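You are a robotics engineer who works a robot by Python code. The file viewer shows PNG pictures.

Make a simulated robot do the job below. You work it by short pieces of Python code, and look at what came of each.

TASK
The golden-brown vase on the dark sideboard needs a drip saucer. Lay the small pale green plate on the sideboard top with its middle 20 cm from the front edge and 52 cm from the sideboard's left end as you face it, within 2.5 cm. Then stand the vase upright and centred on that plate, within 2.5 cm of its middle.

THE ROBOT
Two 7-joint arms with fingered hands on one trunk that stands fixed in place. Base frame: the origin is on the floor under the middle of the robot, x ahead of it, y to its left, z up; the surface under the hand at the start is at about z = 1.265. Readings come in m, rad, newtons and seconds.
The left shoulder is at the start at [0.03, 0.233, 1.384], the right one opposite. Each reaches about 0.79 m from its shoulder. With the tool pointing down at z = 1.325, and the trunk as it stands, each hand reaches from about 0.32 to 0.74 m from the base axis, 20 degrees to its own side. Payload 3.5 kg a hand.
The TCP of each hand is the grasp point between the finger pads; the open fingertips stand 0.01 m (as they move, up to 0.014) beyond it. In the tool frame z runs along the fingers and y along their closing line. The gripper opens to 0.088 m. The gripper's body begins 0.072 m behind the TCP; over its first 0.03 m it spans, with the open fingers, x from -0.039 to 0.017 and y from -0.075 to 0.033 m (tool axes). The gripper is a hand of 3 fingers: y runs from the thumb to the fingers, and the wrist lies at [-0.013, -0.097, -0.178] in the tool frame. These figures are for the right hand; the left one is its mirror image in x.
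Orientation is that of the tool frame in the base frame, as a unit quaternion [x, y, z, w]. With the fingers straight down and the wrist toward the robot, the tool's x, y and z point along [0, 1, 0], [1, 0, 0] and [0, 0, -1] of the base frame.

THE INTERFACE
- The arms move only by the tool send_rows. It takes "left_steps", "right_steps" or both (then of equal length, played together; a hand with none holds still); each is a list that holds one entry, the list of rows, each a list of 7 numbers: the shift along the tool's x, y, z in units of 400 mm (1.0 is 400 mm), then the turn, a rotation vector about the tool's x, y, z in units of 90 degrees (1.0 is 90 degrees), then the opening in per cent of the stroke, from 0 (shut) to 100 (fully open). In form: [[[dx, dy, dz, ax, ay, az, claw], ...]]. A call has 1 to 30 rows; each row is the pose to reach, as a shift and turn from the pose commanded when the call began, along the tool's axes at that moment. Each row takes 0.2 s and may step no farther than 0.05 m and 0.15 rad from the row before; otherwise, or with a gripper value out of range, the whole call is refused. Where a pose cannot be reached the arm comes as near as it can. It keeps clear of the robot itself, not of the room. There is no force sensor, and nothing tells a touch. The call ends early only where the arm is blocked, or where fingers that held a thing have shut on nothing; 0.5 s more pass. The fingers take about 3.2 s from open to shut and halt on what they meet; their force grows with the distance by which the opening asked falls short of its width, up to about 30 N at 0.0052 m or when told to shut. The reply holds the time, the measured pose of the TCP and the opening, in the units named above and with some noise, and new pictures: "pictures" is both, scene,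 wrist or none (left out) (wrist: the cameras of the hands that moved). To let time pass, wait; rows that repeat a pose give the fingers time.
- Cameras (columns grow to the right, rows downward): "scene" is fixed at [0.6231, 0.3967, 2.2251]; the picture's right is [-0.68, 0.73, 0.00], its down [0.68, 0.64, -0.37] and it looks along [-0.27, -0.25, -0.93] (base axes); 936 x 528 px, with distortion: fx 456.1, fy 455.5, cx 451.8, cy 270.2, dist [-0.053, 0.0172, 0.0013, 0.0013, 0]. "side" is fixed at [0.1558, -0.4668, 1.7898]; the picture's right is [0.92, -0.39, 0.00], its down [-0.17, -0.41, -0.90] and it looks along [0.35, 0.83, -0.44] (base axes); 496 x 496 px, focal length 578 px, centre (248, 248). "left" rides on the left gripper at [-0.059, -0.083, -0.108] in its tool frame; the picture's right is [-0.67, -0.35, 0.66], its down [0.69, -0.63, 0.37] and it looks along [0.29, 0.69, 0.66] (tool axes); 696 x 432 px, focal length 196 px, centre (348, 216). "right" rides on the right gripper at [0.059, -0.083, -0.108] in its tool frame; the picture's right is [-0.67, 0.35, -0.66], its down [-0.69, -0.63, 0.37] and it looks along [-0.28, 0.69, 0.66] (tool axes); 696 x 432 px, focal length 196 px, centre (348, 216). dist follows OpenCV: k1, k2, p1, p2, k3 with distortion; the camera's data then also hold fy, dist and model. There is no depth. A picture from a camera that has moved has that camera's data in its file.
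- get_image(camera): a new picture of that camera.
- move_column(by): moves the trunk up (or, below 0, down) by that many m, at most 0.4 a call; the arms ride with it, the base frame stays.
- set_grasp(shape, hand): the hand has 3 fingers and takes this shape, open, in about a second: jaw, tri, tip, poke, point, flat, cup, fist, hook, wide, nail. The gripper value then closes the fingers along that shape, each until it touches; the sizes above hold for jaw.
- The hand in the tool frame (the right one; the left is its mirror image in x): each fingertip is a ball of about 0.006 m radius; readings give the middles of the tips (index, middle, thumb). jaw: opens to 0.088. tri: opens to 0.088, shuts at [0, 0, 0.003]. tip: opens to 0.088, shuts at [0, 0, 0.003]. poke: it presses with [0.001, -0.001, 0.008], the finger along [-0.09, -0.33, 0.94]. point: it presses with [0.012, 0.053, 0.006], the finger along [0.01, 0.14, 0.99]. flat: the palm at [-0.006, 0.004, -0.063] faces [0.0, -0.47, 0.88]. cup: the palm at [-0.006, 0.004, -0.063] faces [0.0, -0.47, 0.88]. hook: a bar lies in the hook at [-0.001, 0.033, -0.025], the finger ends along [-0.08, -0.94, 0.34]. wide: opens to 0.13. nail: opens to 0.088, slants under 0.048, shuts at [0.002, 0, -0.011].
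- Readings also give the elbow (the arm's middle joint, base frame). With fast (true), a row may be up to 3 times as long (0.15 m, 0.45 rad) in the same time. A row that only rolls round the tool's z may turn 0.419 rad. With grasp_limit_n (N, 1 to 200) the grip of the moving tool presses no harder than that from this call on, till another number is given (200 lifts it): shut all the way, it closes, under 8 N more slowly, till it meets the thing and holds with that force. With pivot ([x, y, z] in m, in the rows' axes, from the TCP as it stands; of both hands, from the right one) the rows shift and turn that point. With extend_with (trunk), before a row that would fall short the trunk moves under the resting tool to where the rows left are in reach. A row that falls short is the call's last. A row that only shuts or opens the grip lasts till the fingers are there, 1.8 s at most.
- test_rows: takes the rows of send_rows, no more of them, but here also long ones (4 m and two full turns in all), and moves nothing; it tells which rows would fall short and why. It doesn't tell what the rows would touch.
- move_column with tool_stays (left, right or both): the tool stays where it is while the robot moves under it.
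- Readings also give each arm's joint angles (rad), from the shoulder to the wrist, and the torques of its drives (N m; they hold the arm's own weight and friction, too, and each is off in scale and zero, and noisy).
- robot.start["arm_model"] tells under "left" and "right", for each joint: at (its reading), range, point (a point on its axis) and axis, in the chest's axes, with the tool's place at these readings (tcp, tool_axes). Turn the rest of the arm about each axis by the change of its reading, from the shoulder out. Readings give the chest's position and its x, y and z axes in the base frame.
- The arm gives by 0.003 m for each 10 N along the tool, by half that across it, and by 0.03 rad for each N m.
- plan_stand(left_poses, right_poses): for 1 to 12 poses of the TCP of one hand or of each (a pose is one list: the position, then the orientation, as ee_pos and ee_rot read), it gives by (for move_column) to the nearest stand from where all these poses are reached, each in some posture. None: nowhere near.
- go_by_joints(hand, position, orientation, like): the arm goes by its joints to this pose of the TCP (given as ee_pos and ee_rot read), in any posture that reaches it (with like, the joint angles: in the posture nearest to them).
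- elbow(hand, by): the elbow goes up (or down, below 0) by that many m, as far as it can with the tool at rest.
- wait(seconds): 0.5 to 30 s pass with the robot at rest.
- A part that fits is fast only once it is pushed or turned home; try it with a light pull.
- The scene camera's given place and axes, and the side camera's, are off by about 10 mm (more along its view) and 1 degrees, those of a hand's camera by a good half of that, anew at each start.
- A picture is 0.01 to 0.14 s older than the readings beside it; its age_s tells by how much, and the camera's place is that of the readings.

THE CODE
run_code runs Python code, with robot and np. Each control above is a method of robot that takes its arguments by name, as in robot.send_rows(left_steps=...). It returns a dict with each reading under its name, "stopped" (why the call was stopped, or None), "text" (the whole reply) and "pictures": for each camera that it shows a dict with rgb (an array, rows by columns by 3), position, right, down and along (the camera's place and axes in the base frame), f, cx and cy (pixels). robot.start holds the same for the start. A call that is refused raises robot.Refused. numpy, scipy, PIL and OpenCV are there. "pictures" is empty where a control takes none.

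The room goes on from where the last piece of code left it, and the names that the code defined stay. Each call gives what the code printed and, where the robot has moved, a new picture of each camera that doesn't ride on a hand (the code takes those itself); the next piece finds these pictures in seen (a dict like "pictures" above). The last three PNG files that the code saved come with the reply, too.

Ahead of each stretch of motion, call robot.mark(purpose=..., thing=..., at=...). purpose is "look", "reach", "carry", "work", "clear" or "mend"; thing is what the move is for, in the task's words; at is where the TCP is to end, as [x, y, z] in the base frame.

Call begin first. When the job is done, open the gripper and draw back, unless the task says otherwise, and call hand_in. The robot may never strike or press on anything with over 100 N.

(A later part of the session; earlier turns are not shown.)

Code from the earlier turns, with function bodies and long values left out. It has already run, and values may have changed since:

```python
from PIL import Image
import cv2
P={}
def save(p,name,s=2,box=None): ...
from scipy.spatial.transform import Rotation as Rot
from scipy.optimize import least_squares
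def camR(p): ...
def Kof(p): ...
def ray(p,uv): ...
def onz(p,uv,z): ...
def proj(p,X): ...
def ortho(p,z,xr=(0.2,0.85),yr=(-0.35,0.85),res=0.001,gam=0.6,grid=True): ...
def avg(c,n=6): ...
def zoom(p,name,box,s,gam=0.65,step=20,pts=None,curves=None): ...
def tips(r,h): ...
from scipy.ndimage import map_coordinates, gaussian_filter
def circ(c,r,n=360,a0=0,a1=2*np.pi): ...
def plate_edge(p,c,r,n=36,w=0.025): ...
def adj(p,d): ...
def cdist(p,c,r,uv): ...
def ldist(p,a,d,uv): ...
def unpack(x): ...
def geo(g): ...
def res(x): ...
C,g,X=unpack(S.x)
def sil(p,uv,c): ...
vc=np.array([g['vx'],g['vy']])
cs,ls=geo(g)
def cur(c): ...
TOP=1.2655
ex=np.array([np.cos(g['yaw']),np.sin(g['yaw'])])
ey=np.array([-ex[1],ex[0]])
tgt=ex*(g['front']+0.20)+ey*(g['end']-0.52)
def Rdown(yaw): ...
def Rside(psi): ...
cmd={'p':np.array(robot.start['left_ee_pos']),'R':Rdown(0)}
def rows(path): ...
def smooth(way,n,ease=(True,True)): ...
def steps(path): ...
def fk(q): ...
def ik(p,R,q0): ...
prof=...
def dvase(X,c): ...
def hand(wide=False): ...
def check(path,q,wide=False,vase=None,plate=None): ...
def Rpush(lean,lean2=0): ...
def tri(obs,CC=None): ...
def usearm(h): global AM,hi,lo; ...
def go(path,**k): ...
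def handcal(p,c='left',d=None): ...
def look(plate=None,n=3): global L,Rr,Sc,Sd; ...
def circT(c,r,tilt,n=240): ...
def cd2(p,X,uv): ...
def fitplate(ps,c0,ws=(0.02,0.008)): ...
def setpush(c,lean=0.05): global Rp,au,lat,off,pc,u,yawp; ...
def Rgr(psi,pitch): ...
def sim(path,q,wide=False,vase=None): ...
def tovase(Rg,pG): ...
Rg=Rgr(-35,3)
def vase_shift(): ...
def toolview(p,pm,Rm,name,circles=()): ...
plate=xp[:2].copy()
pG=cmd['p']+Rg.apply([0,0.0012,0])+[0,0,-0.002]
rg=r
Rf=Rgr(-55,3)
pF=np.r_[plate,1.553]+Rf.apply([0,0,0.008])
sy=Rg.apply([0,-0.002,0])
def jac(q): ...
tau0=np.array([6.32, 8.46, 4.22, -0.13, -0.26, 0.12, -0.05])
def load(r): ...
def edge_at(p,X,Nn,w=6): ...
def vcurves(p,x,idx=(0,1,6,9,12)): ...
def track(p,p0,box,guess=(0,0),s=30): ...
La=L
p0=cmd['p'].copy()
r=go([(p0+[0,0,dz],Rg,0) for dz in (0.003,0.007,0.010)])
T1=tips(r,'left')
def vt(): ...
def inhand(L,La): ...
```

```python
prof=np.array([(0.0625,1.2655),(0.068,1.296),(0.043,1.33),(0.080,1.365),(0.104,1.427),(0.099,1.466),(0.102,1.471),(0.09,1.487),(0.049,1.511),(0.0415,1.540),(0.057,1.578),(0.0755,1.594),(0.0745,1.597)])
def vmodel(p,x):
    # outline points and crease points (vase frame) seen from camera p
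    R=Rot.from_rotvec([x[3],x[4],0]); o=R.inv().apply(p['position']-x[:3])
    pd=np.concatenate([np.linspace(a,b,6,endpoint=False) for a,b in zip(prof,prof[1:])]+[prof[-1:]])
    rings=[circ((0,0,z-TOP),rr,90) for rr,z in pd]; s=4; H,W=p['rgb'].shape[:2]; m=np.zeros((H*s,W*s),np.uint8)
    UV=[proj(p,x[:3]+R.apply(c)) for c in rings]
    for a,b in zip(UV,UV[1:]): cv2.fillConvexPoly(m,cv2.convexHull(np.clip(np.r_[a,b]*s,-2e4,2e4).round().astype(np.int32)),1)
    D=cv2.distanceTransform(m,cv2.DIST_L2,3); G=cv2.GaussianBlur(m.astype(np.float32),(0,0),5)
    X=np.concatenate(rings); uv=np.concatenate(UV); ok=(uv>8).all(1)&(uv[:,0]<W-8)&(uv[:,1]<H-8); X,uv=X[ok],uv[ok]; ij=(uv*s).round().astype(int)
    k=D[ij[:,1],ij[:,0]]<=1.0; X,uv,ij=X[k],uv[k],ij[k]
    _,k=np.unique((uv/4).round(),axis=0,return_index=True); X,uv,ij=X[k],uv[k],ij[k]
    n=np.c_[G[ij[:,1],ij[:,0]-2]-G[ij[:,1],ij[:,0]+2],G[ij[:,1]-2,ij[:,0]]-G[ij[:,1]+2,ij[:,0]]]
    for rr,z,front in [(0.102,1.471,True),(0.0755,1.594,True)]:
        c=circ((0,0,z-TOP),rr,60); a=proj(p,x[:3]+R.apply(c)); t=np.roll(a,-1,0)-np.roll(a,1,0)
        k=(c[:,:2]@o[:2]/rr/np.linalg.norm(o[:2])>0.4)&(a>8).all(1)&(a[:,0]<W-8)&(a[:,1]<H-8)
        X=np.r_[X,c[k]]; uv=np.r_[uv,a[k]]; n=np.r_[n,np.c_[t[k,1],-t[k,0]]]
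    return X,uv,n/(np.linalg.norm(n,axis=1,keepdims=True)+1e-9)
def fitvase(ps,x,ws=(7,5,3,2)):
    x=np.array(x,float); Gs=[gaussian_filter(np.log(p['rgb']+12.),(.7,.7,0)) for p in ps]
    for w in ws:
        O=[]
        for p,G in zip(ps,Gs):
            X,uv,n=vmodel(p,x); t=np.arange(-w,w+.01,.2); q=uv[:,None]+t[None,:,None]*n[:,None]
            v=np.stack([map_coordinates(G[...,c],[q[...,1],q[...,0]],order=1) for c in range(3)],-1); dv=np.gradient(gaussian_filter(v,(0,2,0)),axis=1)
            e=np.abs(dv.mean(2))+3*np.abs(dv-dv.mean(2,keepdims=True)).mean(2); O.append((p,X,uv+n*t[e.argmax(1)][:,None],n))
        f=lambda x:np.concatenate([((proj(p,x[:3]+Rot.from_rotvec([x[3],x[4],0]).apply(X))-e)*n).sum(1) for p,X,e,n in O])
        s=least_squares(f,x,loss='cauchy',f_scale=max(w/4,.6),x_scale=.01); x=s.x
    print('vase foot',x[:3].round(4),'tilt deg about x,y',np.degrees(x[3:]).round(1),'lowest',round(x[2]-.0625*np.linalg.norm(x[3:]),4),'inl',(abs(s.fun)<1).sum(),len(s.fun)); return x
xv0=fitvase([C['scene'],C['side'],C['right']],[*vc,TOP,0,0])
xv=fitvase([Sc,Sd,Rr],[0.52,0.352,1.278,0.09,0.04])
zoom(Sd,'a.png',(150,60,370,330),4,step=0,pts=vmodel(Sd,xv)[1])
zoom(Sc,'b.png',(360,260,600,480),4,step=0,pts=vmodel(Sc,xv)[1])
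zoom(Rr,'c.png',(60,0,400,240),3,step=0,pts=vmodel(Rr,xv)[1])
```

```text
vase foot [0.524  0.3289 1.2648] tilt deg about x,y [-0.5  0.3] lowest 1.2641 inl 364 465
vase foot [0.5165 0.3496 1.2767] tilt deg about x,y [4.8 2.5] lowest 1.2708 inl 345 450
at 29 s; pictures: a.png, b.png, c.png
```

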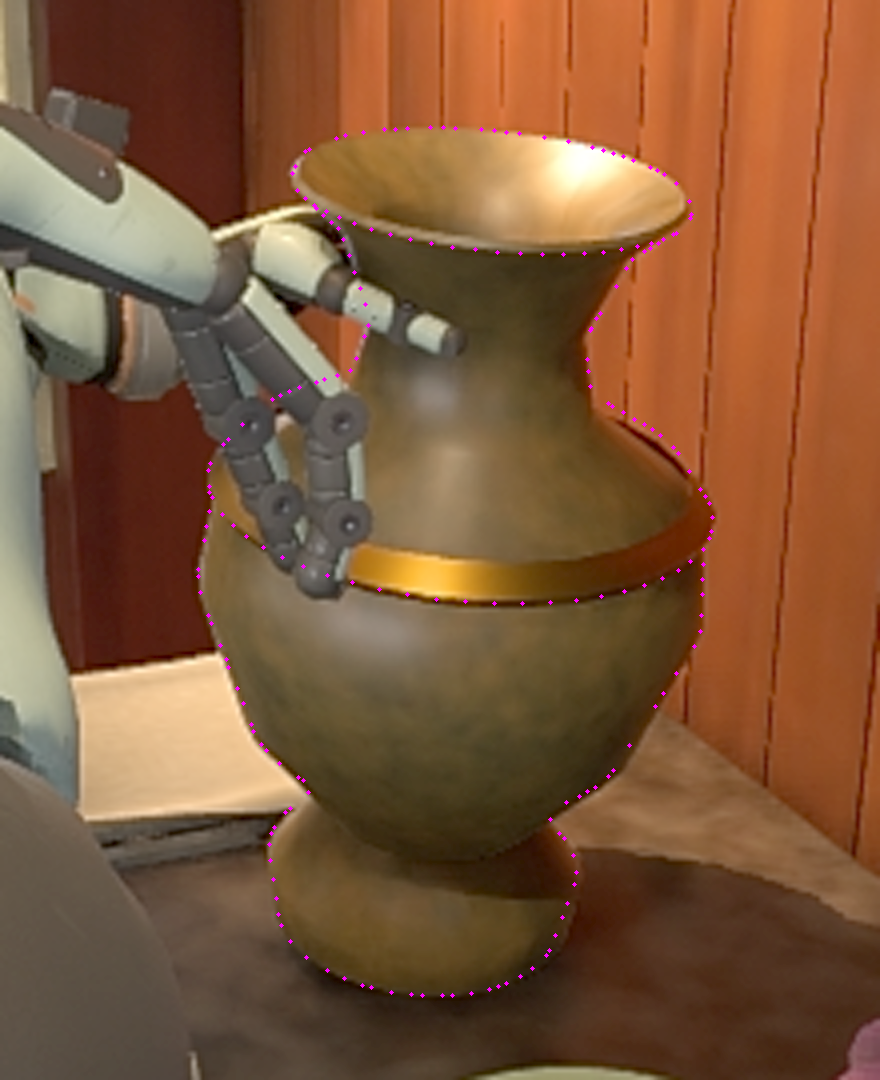

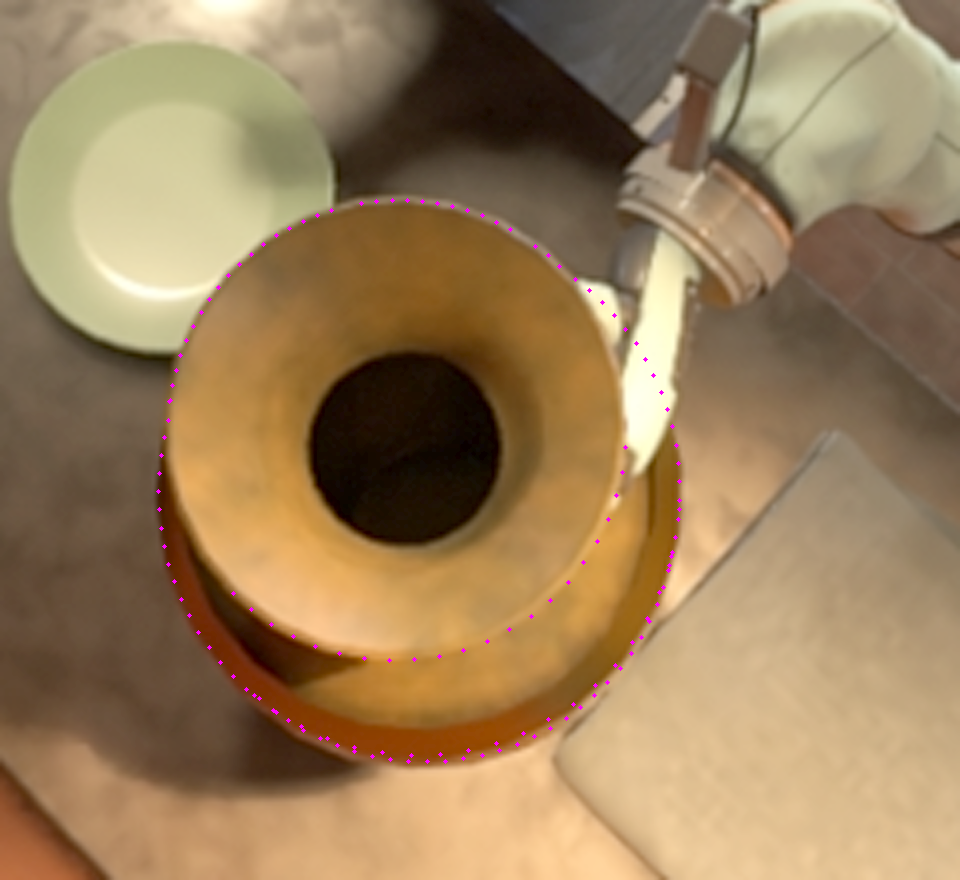

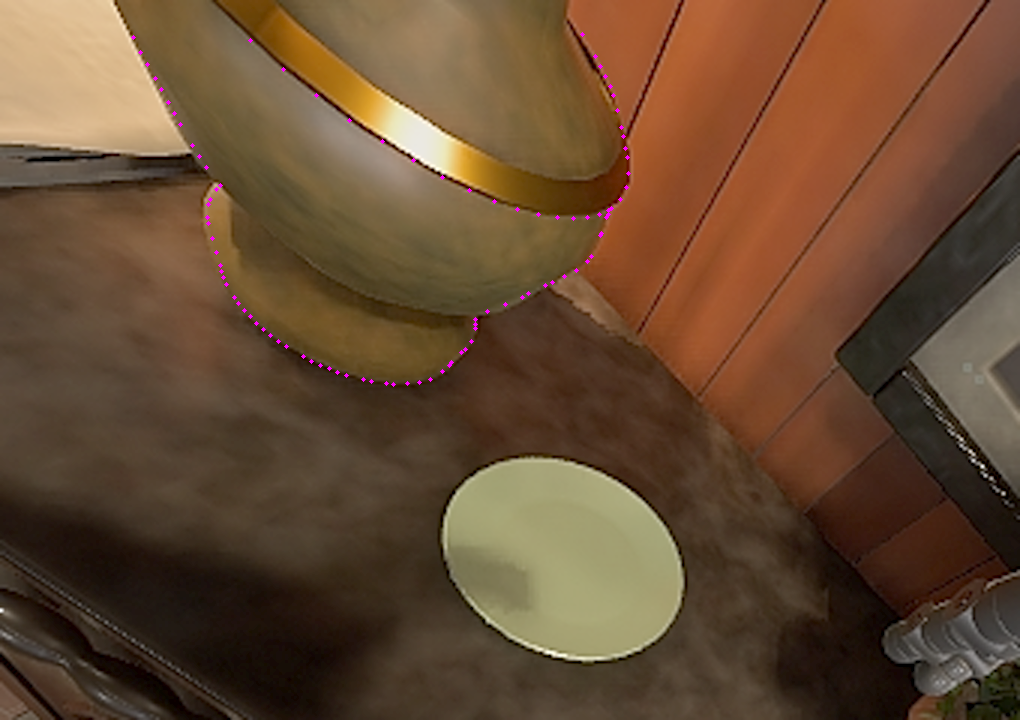

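```python
vb=xv0-np.array([*vc,TOP,0,0])
def Rc(psi,pitch,roll): return Rgr(psi,pitch)*Rot.from_euler('z',np.radians(roll))
p0=cmd['p'].copy(); R1_=Rc(-38,0,-2.5); p1=p0+[-0.004,-0.022,0.028]
Rf=Rc(-57,0,-2.5); pH=np.r_[plate+Rf.apply([0,0,0.02])[:2],p1[2]]
path=smooth([(p0,cmd['R'],0),(p0+[0,-0.004,0.015],Rc(-36,2,-1),0),(p1,R1_,0)],7)
rest=smooth([(p1,R1_,0),(pH,Rf,0)],6)+[(pH-[0,0,.04],Rf,0)]+smooth([(pH-[0,0,.04],Rf,0),(pH-[0,0,.04]-Rf.apply([0,0,.14]),Rf,0)],4)
check(path[-1:]+rest,np.array(r['left_joint angles']),vase=np.array([5,5.]))
print(robot.test_rows(left_steps=rows(path+rest))['text'])
La=L; ra=r; xa=xv-vb
r=go(path); load(r); look(n=2)
def predict(xa,ra,r):
    Ra=Rot.from_quat(ra['left_ee_rot']); Rb=Rot.from_quat(r['left_ee_rot']); D=Rb*Ra.inv()
    f=np.array(r['left_ee_pos'])+D.apply(xa[:3]-ra['left_ee_pos']); ax=(D*Rot.from_rotvec([xa[3],xa[4],0])).apply([0,0,1])
    return np.r_[f,-ax[1],ax[0]]
xe=predict(xa,ra,r); print('if rigid',xe[:3].round(4),np.degrees(xe[3:]).round(1))
xv=fitvase([Sc,Sd,Rr],xe,(10,7,5,3,2)); print('debiased',(xv-vb)[:3].round(4),np.degrees((xv-vb)[3:]).round(1)); inhand(L,La)
zoom(Sd,'a.png',(150,40,400,420),3,step=0,pts=vmodel(Sd,xv)[1]); zoom(L,'c.png',(0,0,696,432),2,step=0)
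```

```text
[0.527 0.303 1.599] vase 6.326 top 0.080 plate 0.337 rh 0.248 e 0.00 el [0.2  0.49 1.38] [ 1.1  1.2 -0.1  1.9  1.2 -1.4  2.7]
[0.523 0.28  1.599] vase 6.344 top 0.077 plate 0.328 rh 0.234 e 0.00 el [0.21 0.48 1.38] [ 1.1  1.2 -0.2  1.9  1.2 -1.4  2.7]
[0.516 0.241 1.599] vase 6.375 top 0.071 plate 0.313 rh 0.211 e 0.00 el [0.22 0.47 1.38] [ 1.1  1.2 -0.2  2.   1.2 -1.5  2.8]
[0.509 0.202 1.599] vase 6.405 top 0.068 plate 0.298 rh 0.190 e 0.00 el [0.24 0.45 1.39] [ 1.2  1.1 -0.3  2.   1.2 -1.5  2.8]
[0.503 0.164 1.599] vase 6.420 top 0.066 plate 0.283 rh 0.167 e 0.00 el [0.25 0.44 1.39] [ 1.3  1.  -0.3  2.   1.2 -1.5  2.8]
[0.497 0.126 1.599] vase 6.422 top 0.067 plate 0.267 rh 0.138 e 0.00 el [0.27 0.42 1.39] [ 1.3  1.  -0.4  2.   1.2 -1.5  2.8]
[0.494 0.11  1.599] vase 6.423 top 0.068 plate 0.260 rh 0.125 e 0.00 el [0.27 0.41 1.39] [ 1.3  0.9 -0.4  2.   1.2 -1.5  2.9]
[0.494 0.11  1.559] vase 6.422 top 0.039 plate 0.235 rh 0.123 e 0.00 el [0.27 0.42 1.36] [ 1.2  0.9 -0.4  2.1  1.1 -1.5  2.9]
[0.475 0.138 1.559] vase 6.420 top 0.042 plate 0.257 rh 0.141 e 0.00 el [0.25 0.45 1.36] [ 1.1  1.  -0.3  2.2  1.2 -1.5  2.9]
[0.453 0.172 1.559] vase 6.423 top 0.053 plate 0.273 rh 0.155 e 0.00 el [0.22 0.47 1.36] [ 1.   1.1 -0.2  2.2  1.3 -1.4  2.8]
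[0.431 0.206 1.559] vase 6.432 top 0.069 plate 0.283 rh 0.176 e 0.00 el [0.18 0.5  1.35] [ 0.9  1.2  0.   2.3  1.4 -1.4  2.7]
[0.418 0.227 1.559] vase 6.439 top 0.079 plate 0.291 rh 0.192 e 0.00 el [0.16 0.51 1.34] [ 0.8  1.2  0.2  2.3  1.4 -1.4  2.7]
every row is in reach
left fingertips at the last pose, as now bent (base frame): [[0.46, 0.252, 1.559], [0.459, 0.247, 1.547], [0.376, 0.199, 1.55]]
stopped None t 31.2 pos [0.5272, 0.3005, 1.6005] err [ 0.0007 -0.0027  0.0019] [0.001 0.001 0.002]
open 0.0842 elbow [0.1994, 0.4856, 1.3836] q [1.084, 1.243, -0.152, 1.943, 1.192, -1.454, 2.724] tau [14.84, 12.4, 12.45, -0.27, -3.09, 1.39, 0.41] chest [-0.0234, 0.0037, 1.3598] tips [[-0.0004, 0.0505, 0.0015], [0.011, 0.0484, 0.0032], [0.013, -0.048, -0.0011]]
F [-2.4  3.8 19.3] res [-0.78 -0.5  -0.28  0.49 -0.19  0.02 -0.15] Jz [ 0.486  0.156  0.389  0.009 -0.112  0.091  0.029]
if rigid [0.5179 0.3119 1.3049] [2.5 1.2]
vase foot [0.5169 0.3197 1.3065] tilt deg about x,y [3.7 1.5] lowest 1.3022 inl 334 467
debiased [0.5179 0.3221 1.3072] [4.2 1.2]
in hand (array([ 2.9, -0.7]), 0.73) (array([-15.4, -15.4]), 0.434)
at 31 s; pictures: scene, side, a.png, c.png
```

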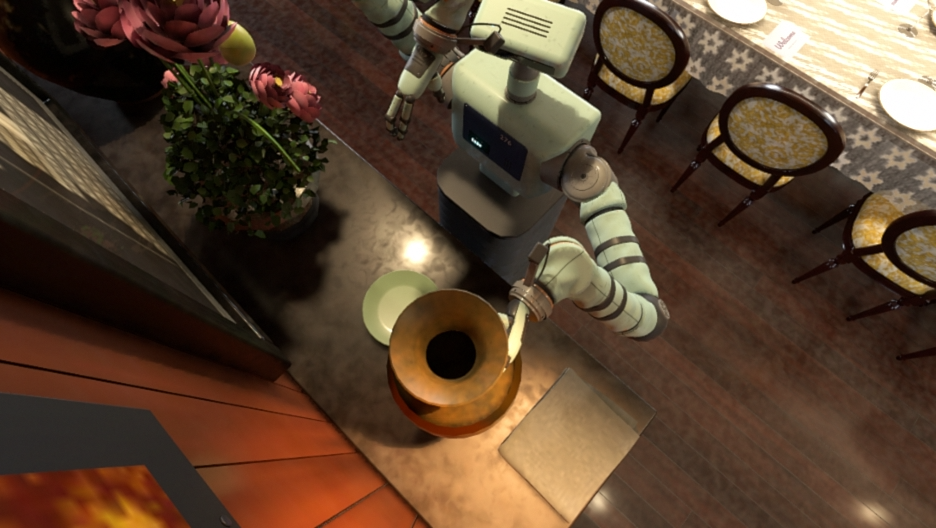

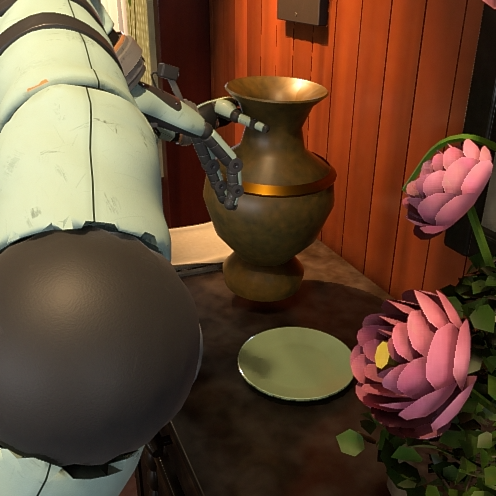

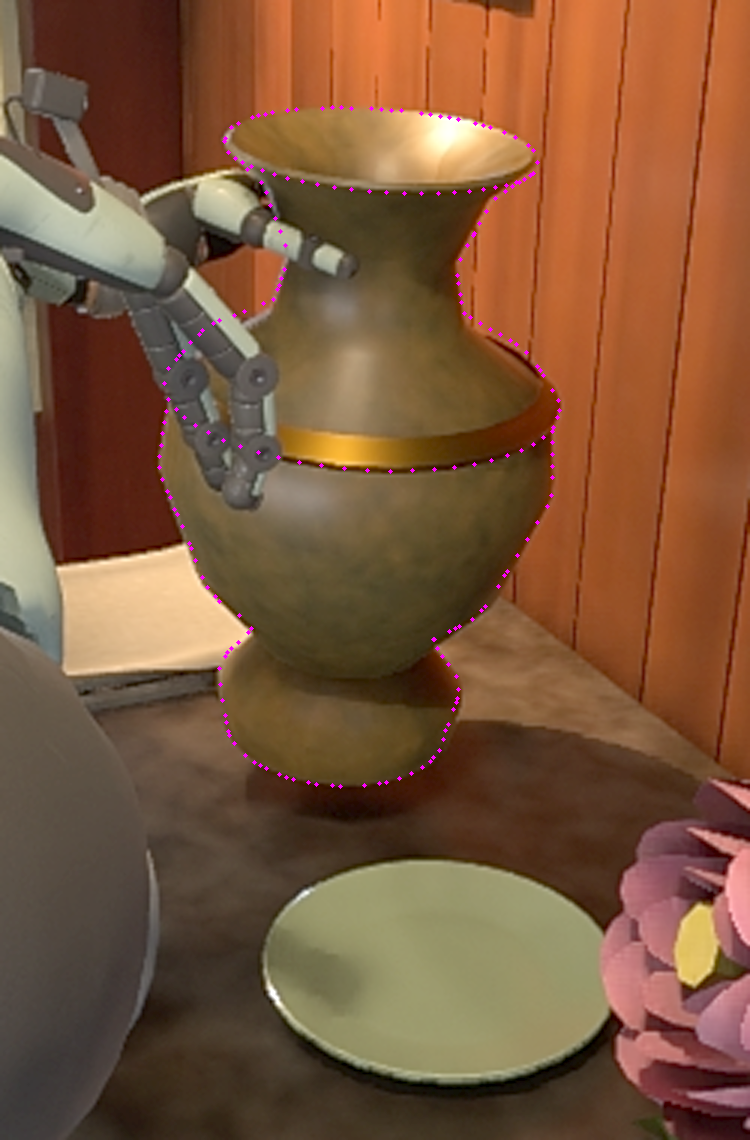

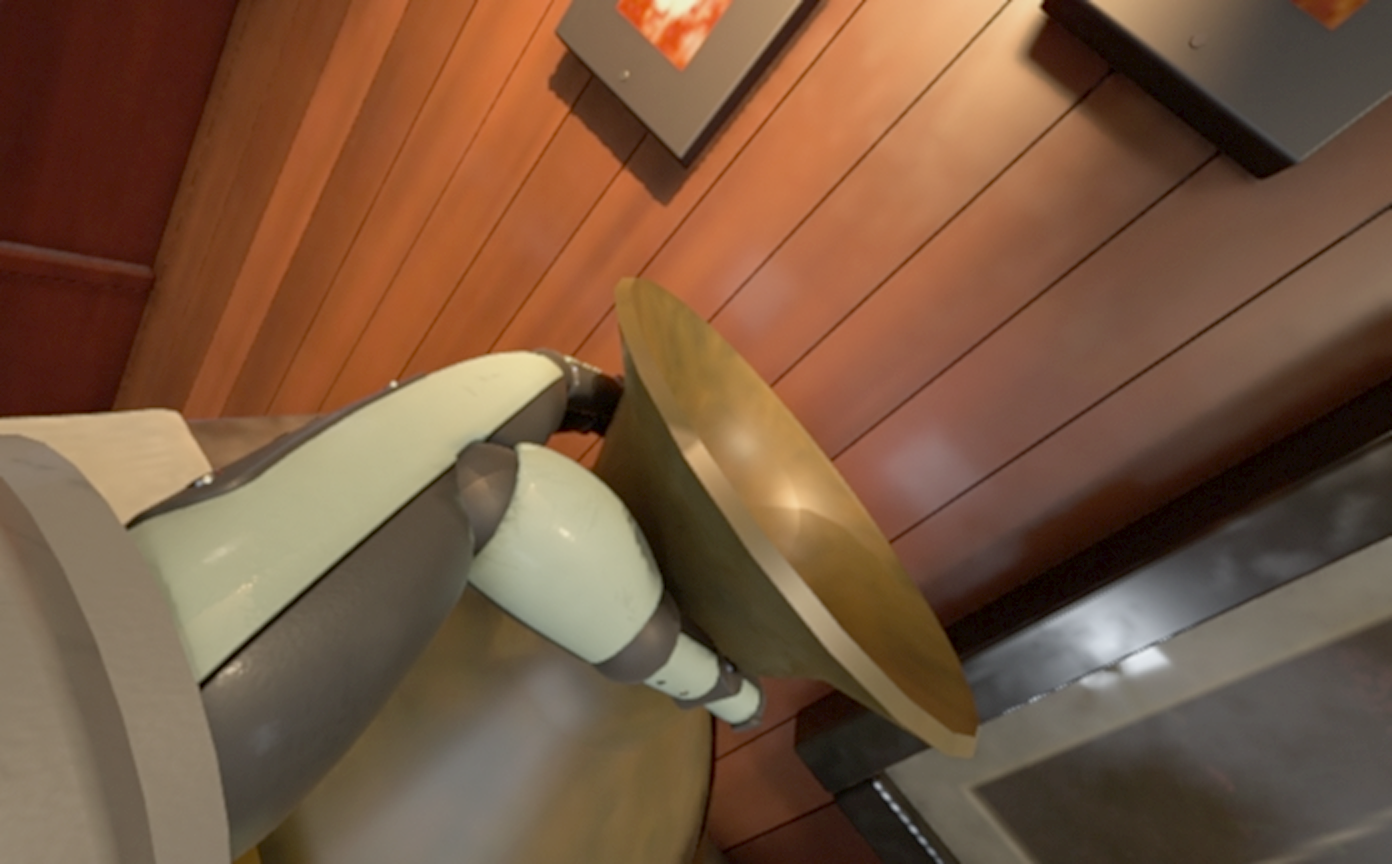

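```python
La=L; ra=r; xa=xv-vb; p0=cmd['p'].copy()
fo=Rot.from_euler('z',np.radians(-19)).apply(xa[:3]-p0)
pH=np.r_[plate-fo[:2],p0[2]-0.010]; print(pH)
path=smooth([(p0,cmd['R'],0),(np.r_[(p0*.15+pH*.85)[:2],p0[2]-0.001],Rc(-54.2,0,-2.5),0),(pH,Rf,0)],15); print(steps(path))
robot.mark(purpose='carry',thing='golden-brown vase',at=[float(pH[0]),float(pH[1]+0.01),1.555])
r=go(path); load(r); look(n=2)
xe=predict(xa,ra,r); print('if rigid',xe[:3].round(4),np.degrees(xe[3:]).round(1))
xv=fitvase([Sc,Sd,Rr],xe,(10,7,5,3,2)); print('debiased',(xv-vb)[:3].round(4),np.degrees((xv-vb)[3:]).round(1),'plate',plate)
zoom(Sd,'a.png',(150,40,420,420),3,step=0,pts=vmodel(Sd,xv)[1],curves=[proj(Sd,circ((*plate,1.285),g['rimr'],900))]); zoom(L,'c.png',(0,0,696,432),2,step=0)
zoom(Rr,'b.png',(60,0,500,300),3,step=0,pts=vmodel(Rr,xv)[1])
```

```text
[0.48494339 0.10589232 1.58858131]
(np.float64(0.01674809683530929), 0.027835323826063338)
stopped None t 35.0 pos [0.4839, 0.105, 1.5897] err [-0.001  -0.0009  0.0011] [-0.002  0.002 -0.001]
open 0.0843 elbow [0.2735, 0.4161, 1.3965] q [1.326, 0.958, -0.379, 2.098, 1.185, -1.567, 2.927] tau [15.16, 7.34, 12.45, -1.36, -3.85, 0.92, 0.42] chest [-0.0241, 0.0018, 1.3601] tips [[-0.0004, 0.0505, 0.0015], [0.011, 0.0484, 0.0032], [0.013, -0.048, -0.0011]]
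F [ 3.6  0.2 22.5] res [-0.31 -3.56 -0.07  0.66 -0.25 -0.19 -0.21] Jz [ 0.446  0.096  0.389 -0.03  -0.139  0.058  0.029]
if rigid [0.482  0.1275 1.2963] [ 4.2 -0.2]
vase foot [0.4813 0.1226 1.2991] tilt deg about x,y [3.4 0.2] lowest 1.2953 inl 396 607
debiased [0.4823 0.125  1.2997] [ 4.  -0.1] plate [0.48291699 0.12653756]
at 35 s; pictures: scene, side, a.png, c.png, b.png
```

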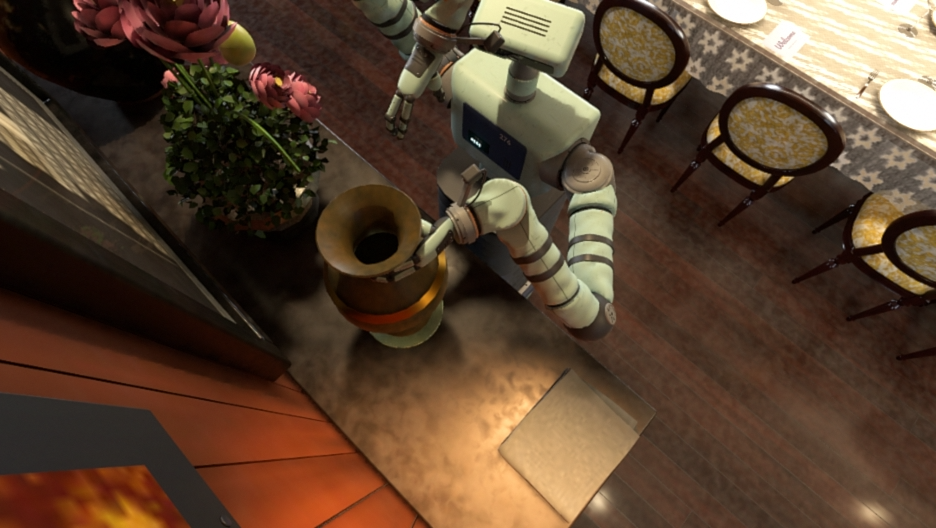

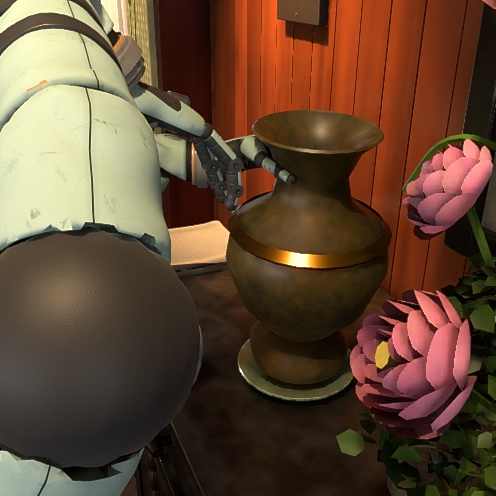

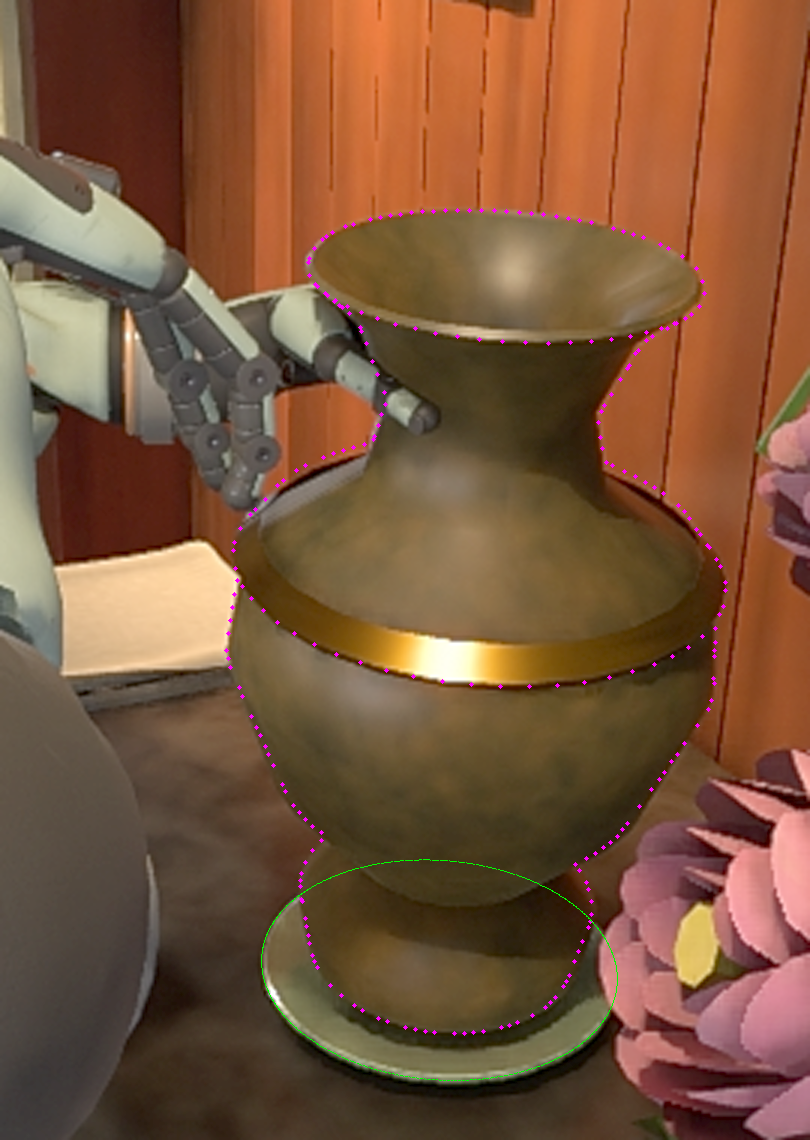

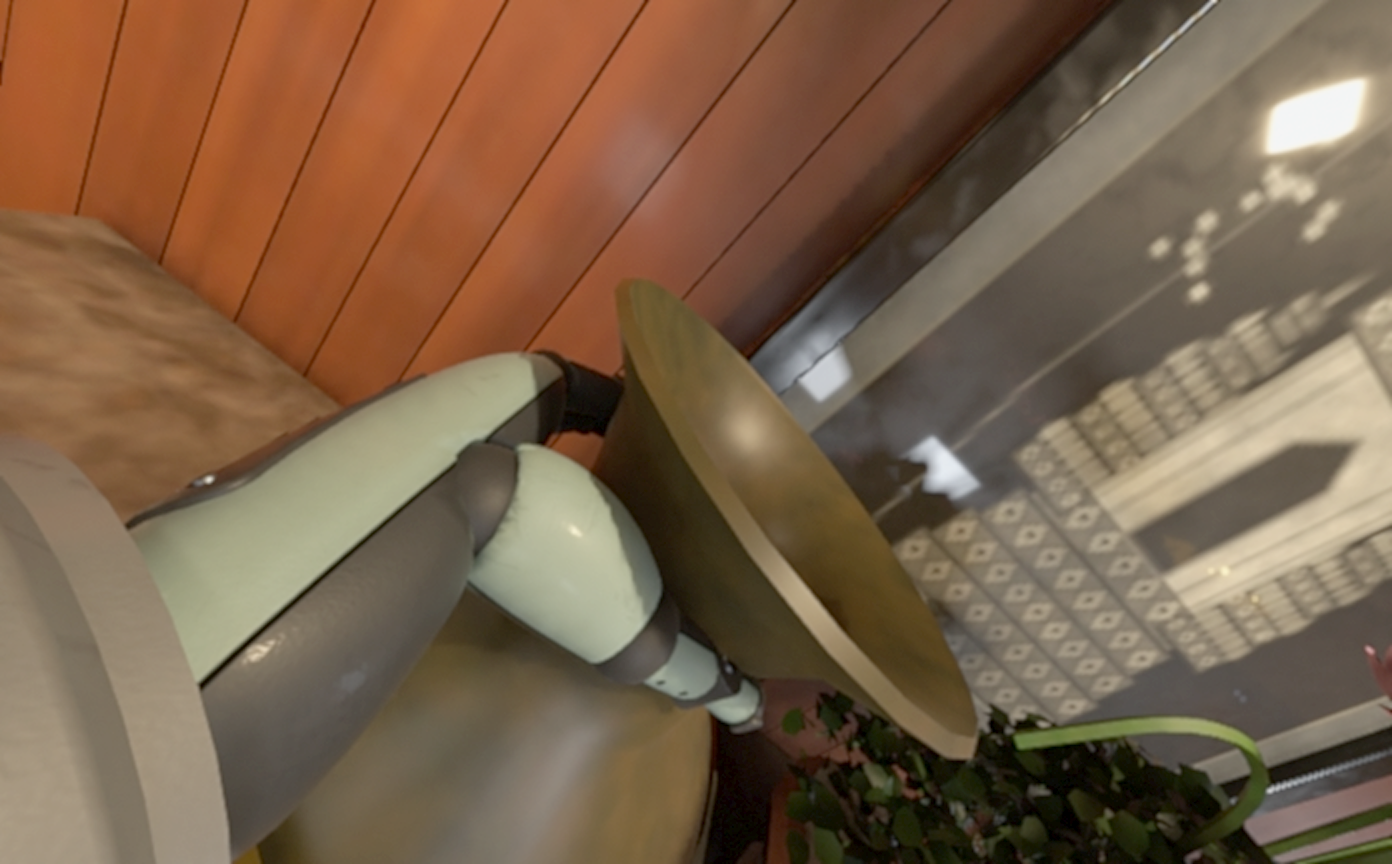

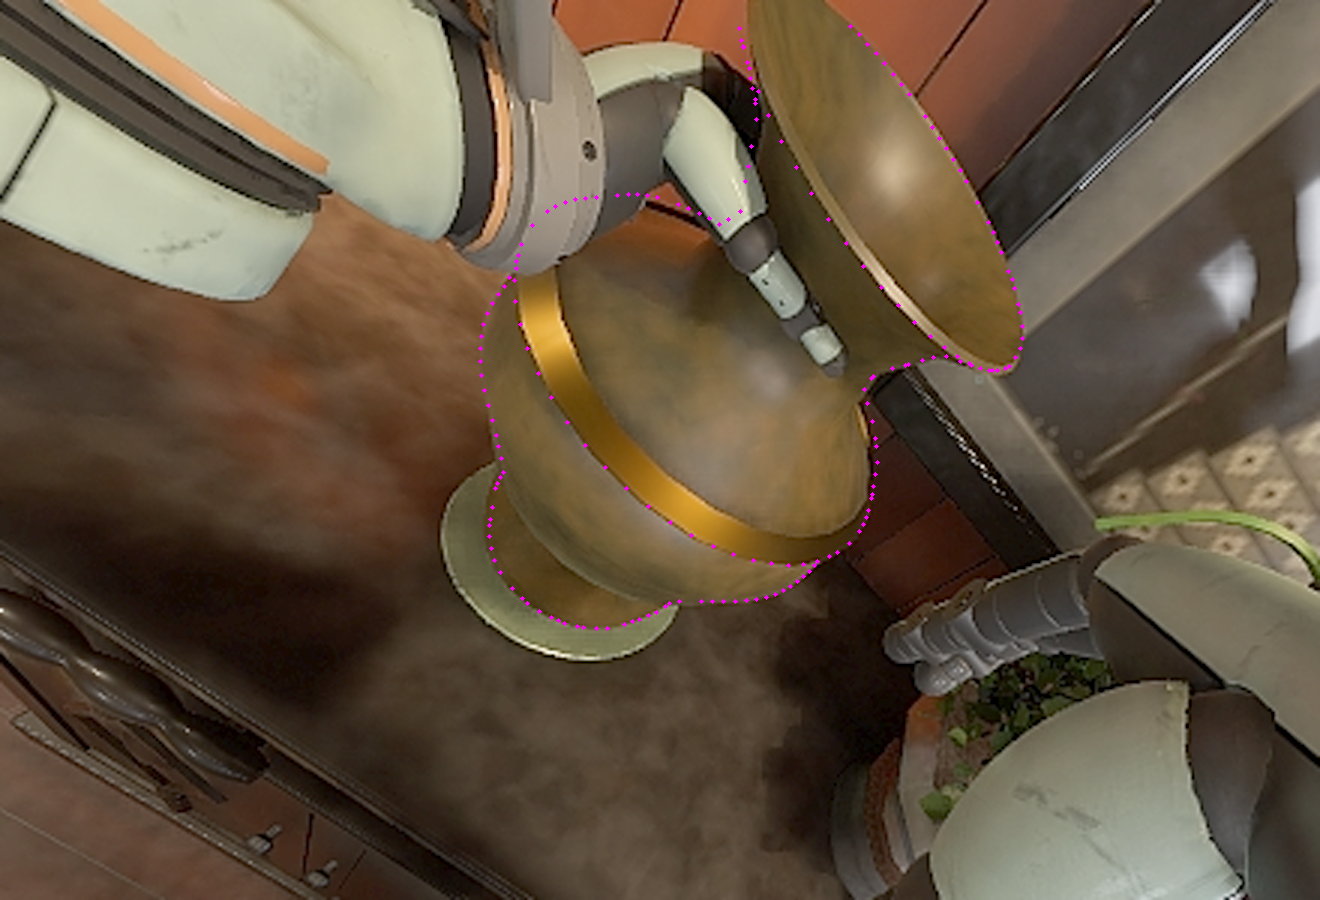

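```python
print('left end seen from the hand',onz(L,[(50,109),(2,104.5)],TOP).round(3))
La=L; ra=r; xa=xv-vb; p0=cmd['p'].copy()
seq=[(0,-3),(0.5,-7),(1,-11),(1,-14.5),(1.5,-17.5),(4,-20),(8,-22.5),(12,-25),(15,-27),(17,-29)]
r=go([(p0+np.array([0.5,a,b])/1000,Rf,0) for a,b in seq]); load(r); look(n=2)
xv=fitvase([Sc,Sd,Rr],[*plate,1.278,0,0],(10,7,5,3,2)); print('debiased',(xv-vb)[:3].round(4),np.degrees((xv-vb)[3:]).round(1),'plate',plate)
zoom(Sd,'a.png',(150,40,420,420),3,step=0,pts=vmodel(Sd,xv)[1],curves=[proj(Sd,circ((*plate,1.285),g['rimr'],900))]); zoom(L,'c.png',(0,0,696,432),2,step=0)
zoom(Rr,'b.png',(60,0,500,300),3,step=0,pts=vmodel(Rr,xv)[1],curves=[proj(Rr,circ((*plate,1.285),g['rimr'],900))])
```

```text
left end seen from the hand [[0.744 0.641 1.266]
 [0.689 0.639 1.266]]
stopped None t 37.5 pos [0.4825, 0.1229, 1.567] err [-0.0029  0.      0.0074] [ 0.001 -0.01  -0.   ]
open 0.0842 elbow [0.2608, 0.4306, 1.3765] q [1.216, 0.995, -0.34, 2.15, 1.141, -1.503, 2.892] tau [7.4, 3.84, 2.35, 0.48, 0.61, 0.36, -0.26] chest [-0.0261, 0.0026, 1.36] tips [[-0.0048, 0.0506, 0.0005], [0.0091, 0.0464, 0.0039], [0.0077, -0.0474, 0.0014]]
F [ 2.5 -5.8 -2.3] res [ 1.84 -2.61  0.35 -0.03  0.05 -0.24 -0.08] Jz [ 0.448  0.084  0.395 -0.022 -0.135  0.063  0.029]
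vase foot [0.4818 0.1237 1.2819] tilt deg about x,y [-0.1 -0. ] lowest 1.2817 inl 416 594
debiased [0.4828 0.126  1.2826] [ 0.4 -0.4] plate [0.48291699 0.12653756]
at 37 s; pictures: scene, side, a.png, c.png, b.png
```

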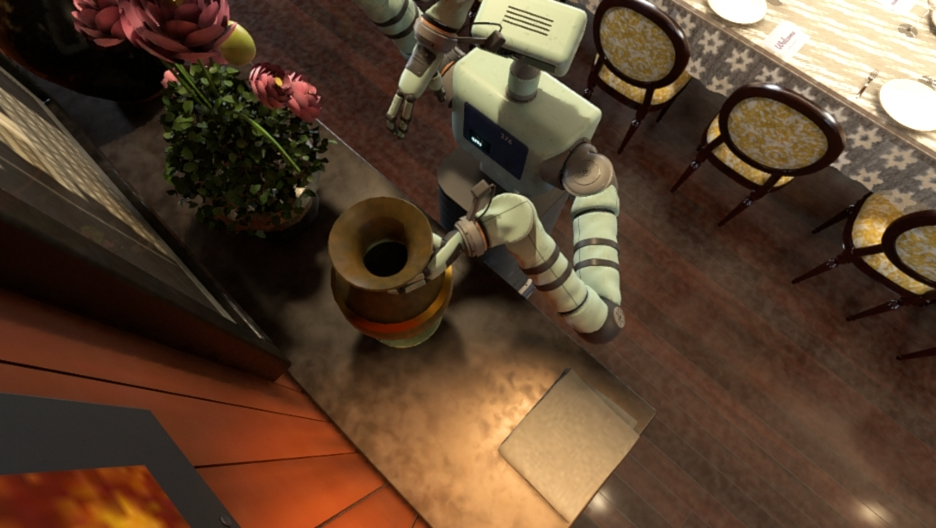

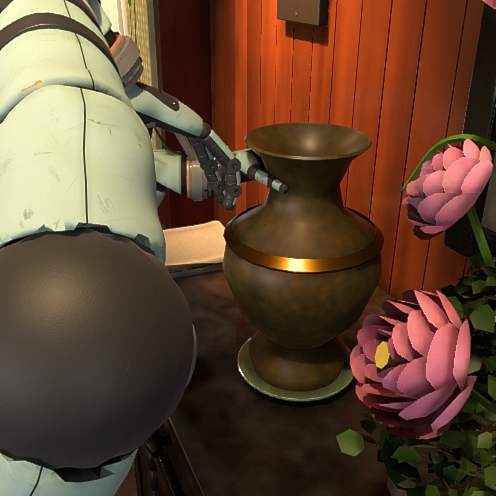

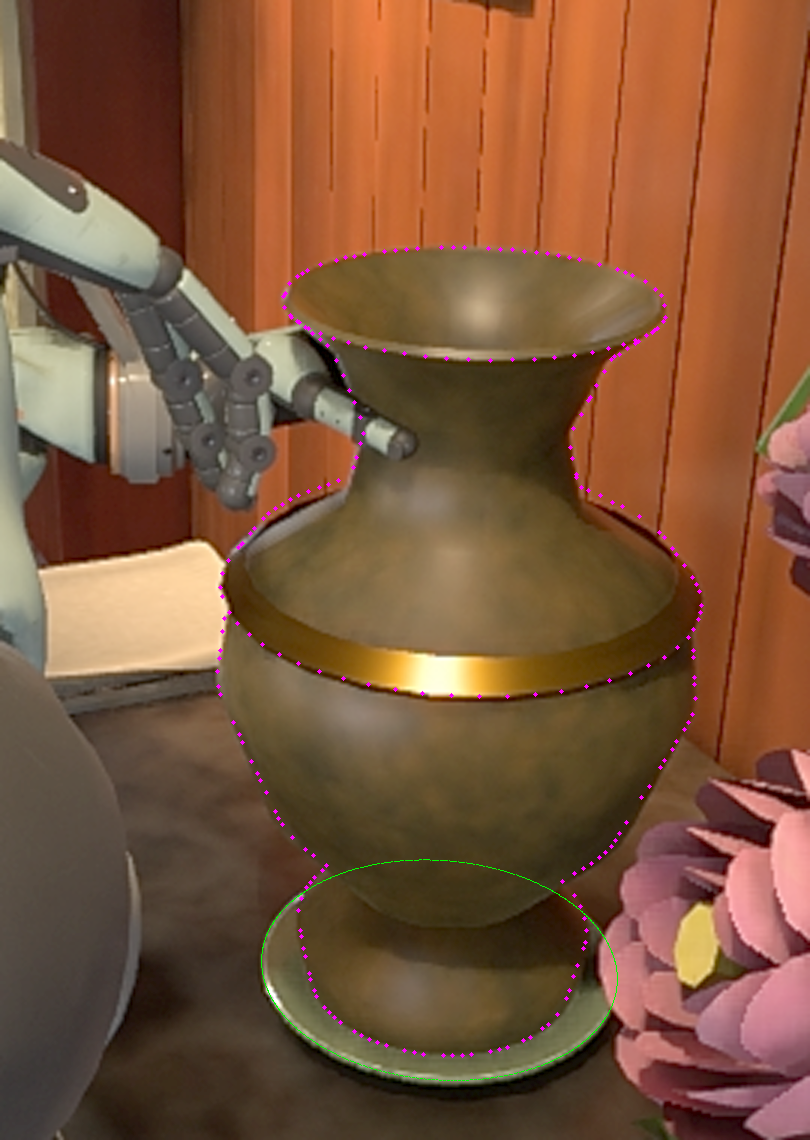

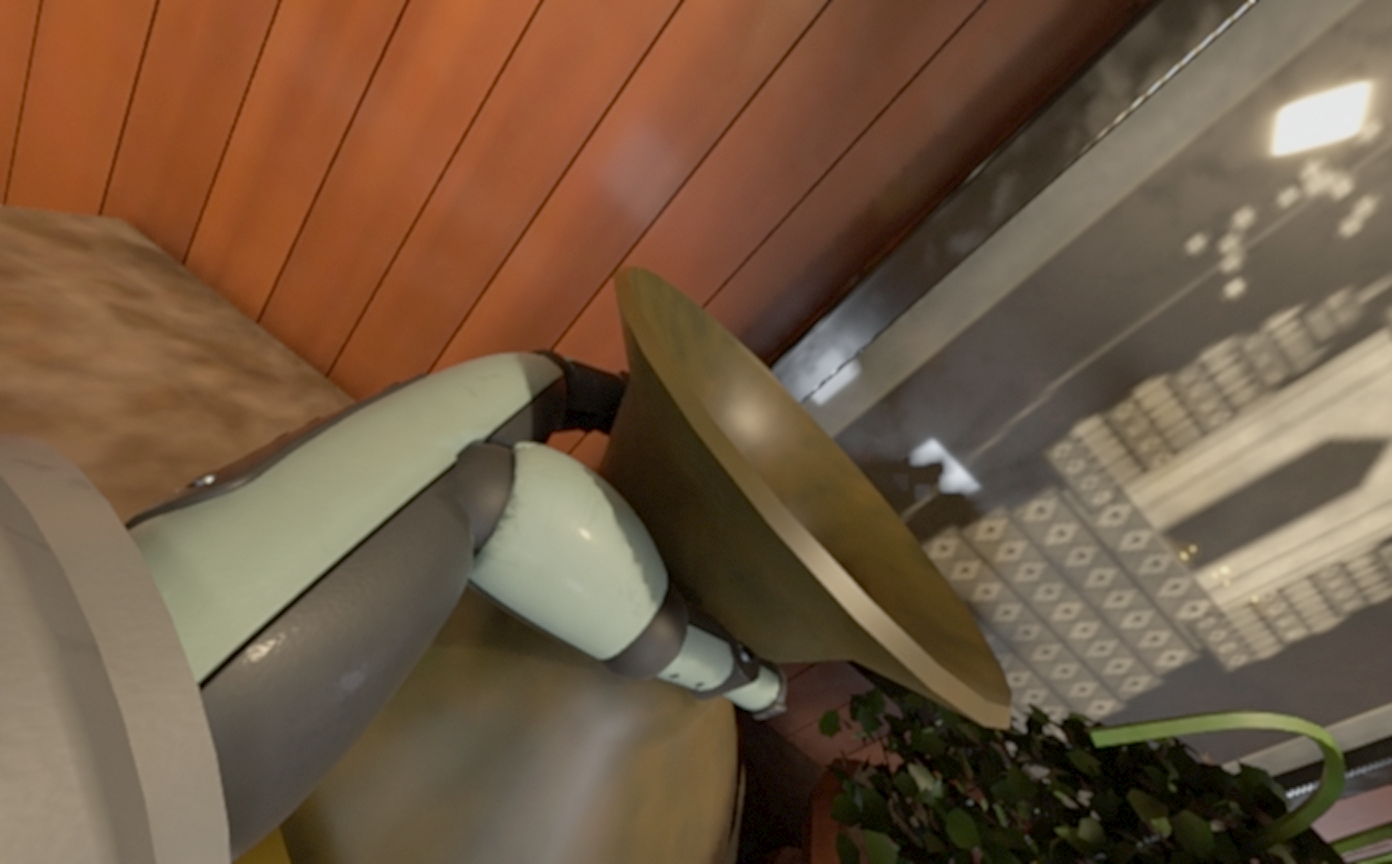

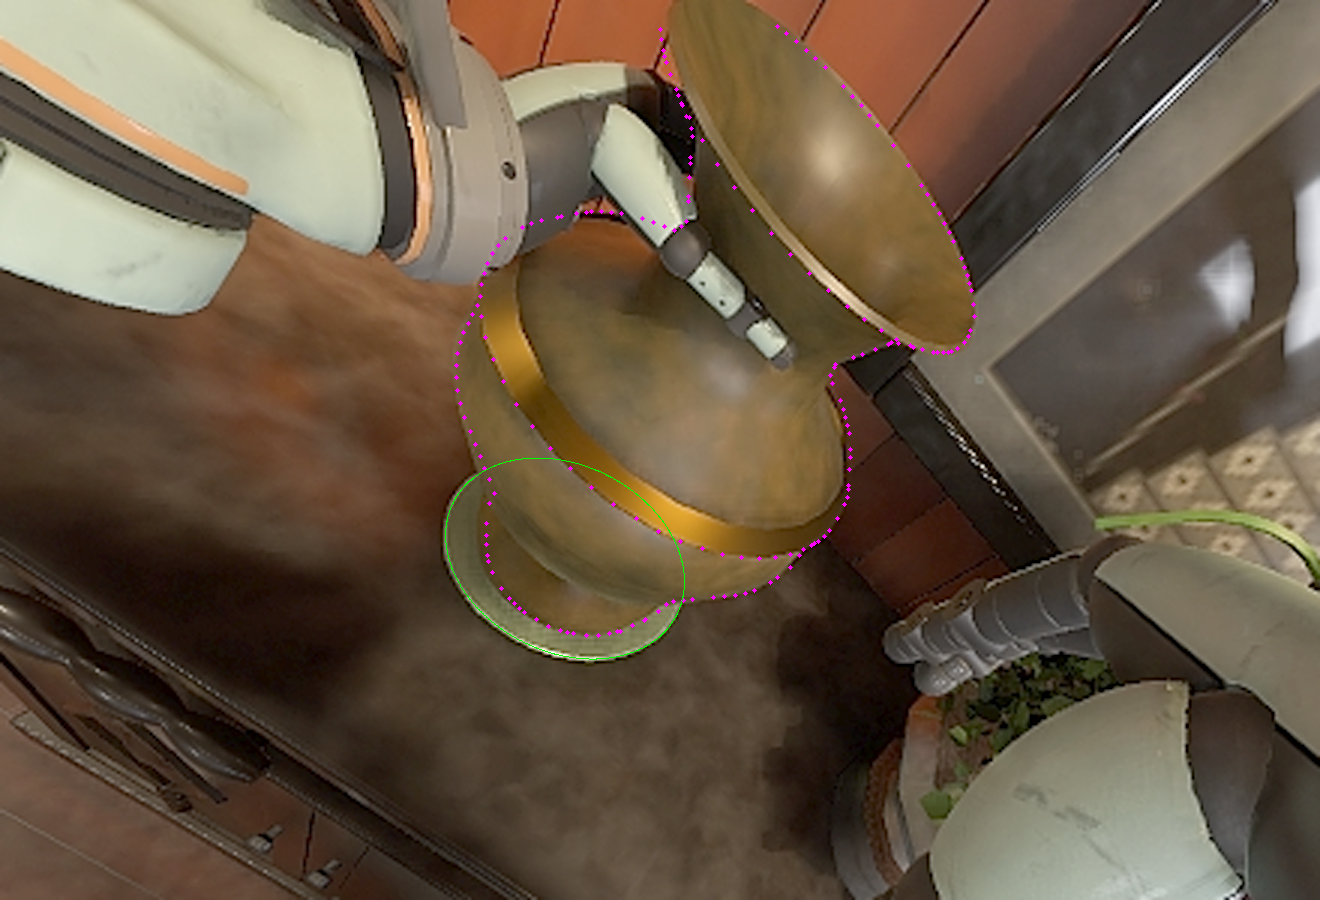

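```python
p0=cmd['p']+[0,0,0.002]; pE=p0-Rf.apply([0,0,0.16])+[0,0,0.008]
robot.mark(purpose='clear',thing='golden-brown vase',at=pE.tolist())
r=go([(p0,Rf,70),(p0,Rf,100)]); look(n=1)
xv2=fitvase([Sc,Sd,Rr],xv,(5,3,2))
if r['left_opening']>0.115 and np.linalg.norm(xv2[:2]-plate)<0.008 and np.degrees(np.linalg.norm(xv2[3:]))<1.5:
    path=smooth([(p0,Rf,100),(pE,Rf,100)],9); check(path[::2],np.array(r['left_joint angles']),wide=True,vase=plate,plate=plate)
    r=go(path)
look()
xv=fitvase([Sc,Sd,Rr],xv2,(5,3,2)); print('debiased',(xv-vb)[:3].round(4),np.degrees((xv-vb)[3:]).round(1),'plate',plate)
zoom(Sd,'a.png',(150,40,420,420),3,step=0,pts=vmodel(Sd,xv)[1],curves=[proj(Sd,circ((*plate,1.285),g['rimr'],900))])
zoom(Sc,'b.png',(300,160,680,528),3,step=0,curves=[proj(Sc,circ((*tgt,1.285),g['rimr'],900))]+[proj(Sc,a+np.linspace(-1,1,3000)[:,None]*d) for a,d in ls.values()])
Image.fromarray(np.abs(Sc['rgb'].astype(int)-P['scene']['rgb']).clip(0,85).astype(np.uint8)*3).save('c.png')
print('plate from front %.3f, from left end %.3f'%(plate@ex-g['front'],g['end']-plate@ey))
```

```text
stopped None t 39.9 pos [0.4857, 0.1206, 1.5631] err [ 0.0003 -0.0023  0.0015] [-0.001  0.001  0.001]
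open 0.1299 elbow [0.261, 0.4294, 1.3681] q [1.208, 0.99, -0.344, 2.145, 1.138, -1.496, 2.89] tau [7.05, 6.14, 3.94, -0.95, -0.34, 0.09, -0.12] chest [-0.0277, 0.0008, 1.3593] tips [[-0.0049, 0.0695, -0.0121], [0.0094, 0.0705, -0.0113], [0.0006, -0.0706, -0.0132]]
vase foot [0.4814 0.1246 1.2816] tilt deg about x,y [-0.2  0.3] lowest 1.2812 inl 420 597
[0.48  0.131 1.562] vase 0.004 top 0.044 plate 0.209 rh 0.121 e 0.00 el [0.25 0.44 1.37] [ 1.2  1.  -0.3  2.2  1.1 -1.5  2.9]
[0.457 0.166 1.564] vase 0.026 top 0.055 plate 0.240 rh 0.139 e 0.00 el [0.22 0.47 1.36] [ 1.1  1.1 -0.2  2.2  1.3 -1.4  2.8]
[0.434 0.202 1.566] vase 0.049 top 0.071 plate 0.264 rh 0.165 e 0.00 el [0.19 0.49 1.36] [ 0.9  1.2 -0.   2.3  1.4 -1.4  2.8]
[0.411 0.238 1.568] vase 0.082 top 0.083 plate 0.274 rh 0.196 e 0.00 el [0.16 0.51 1.34] [ 0.8  1.3  0.2  2.3  1.5 -1.4  2.7]
[0.398 0.257 1.57 ] vase 0.102 top 0.090 plate 0.281 rh 0.214 e 0.00 el [0.15 0.51 1.33] [ 0.7  1.3  0.3  2.3  1.6 -1.4  2.6]
stopped None t 42.2 pos [0.3986, 0.2551, 1.571] err [ 0.0003 -0.002   0.0014] [-0.001  0.001  0.001]
open 0.1299 elbow [0.1302, 0.5222, 1.3511] q [0.661, 1.347, 0.335, 2.269, 1.573, -1.323, 2.628] tau [4.71, 10.03, 2.68, -1.4, -0.34, 0.15, -0.03] chest [-0.0268, 0.002, 1.3603] tips [[-0.0049, 0.0695, -0.0121], [0.0094, 0.0705, -0.0113], [0.0006, -0.0706, -0.0132]]
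vase foot [0.4807 0.1256 1.2817] tilt deg about x,y [0.2 0.5] lowest 1.2811 inl 420 593
debiased [0.4817 0.1279 1.2823] [0.7 0.2] plate [0.48291699 0.12653756]
plate from front 0.199, from left end 0.519
at 42 s; pictures: scene, side, a.png, b.png, c.png
```

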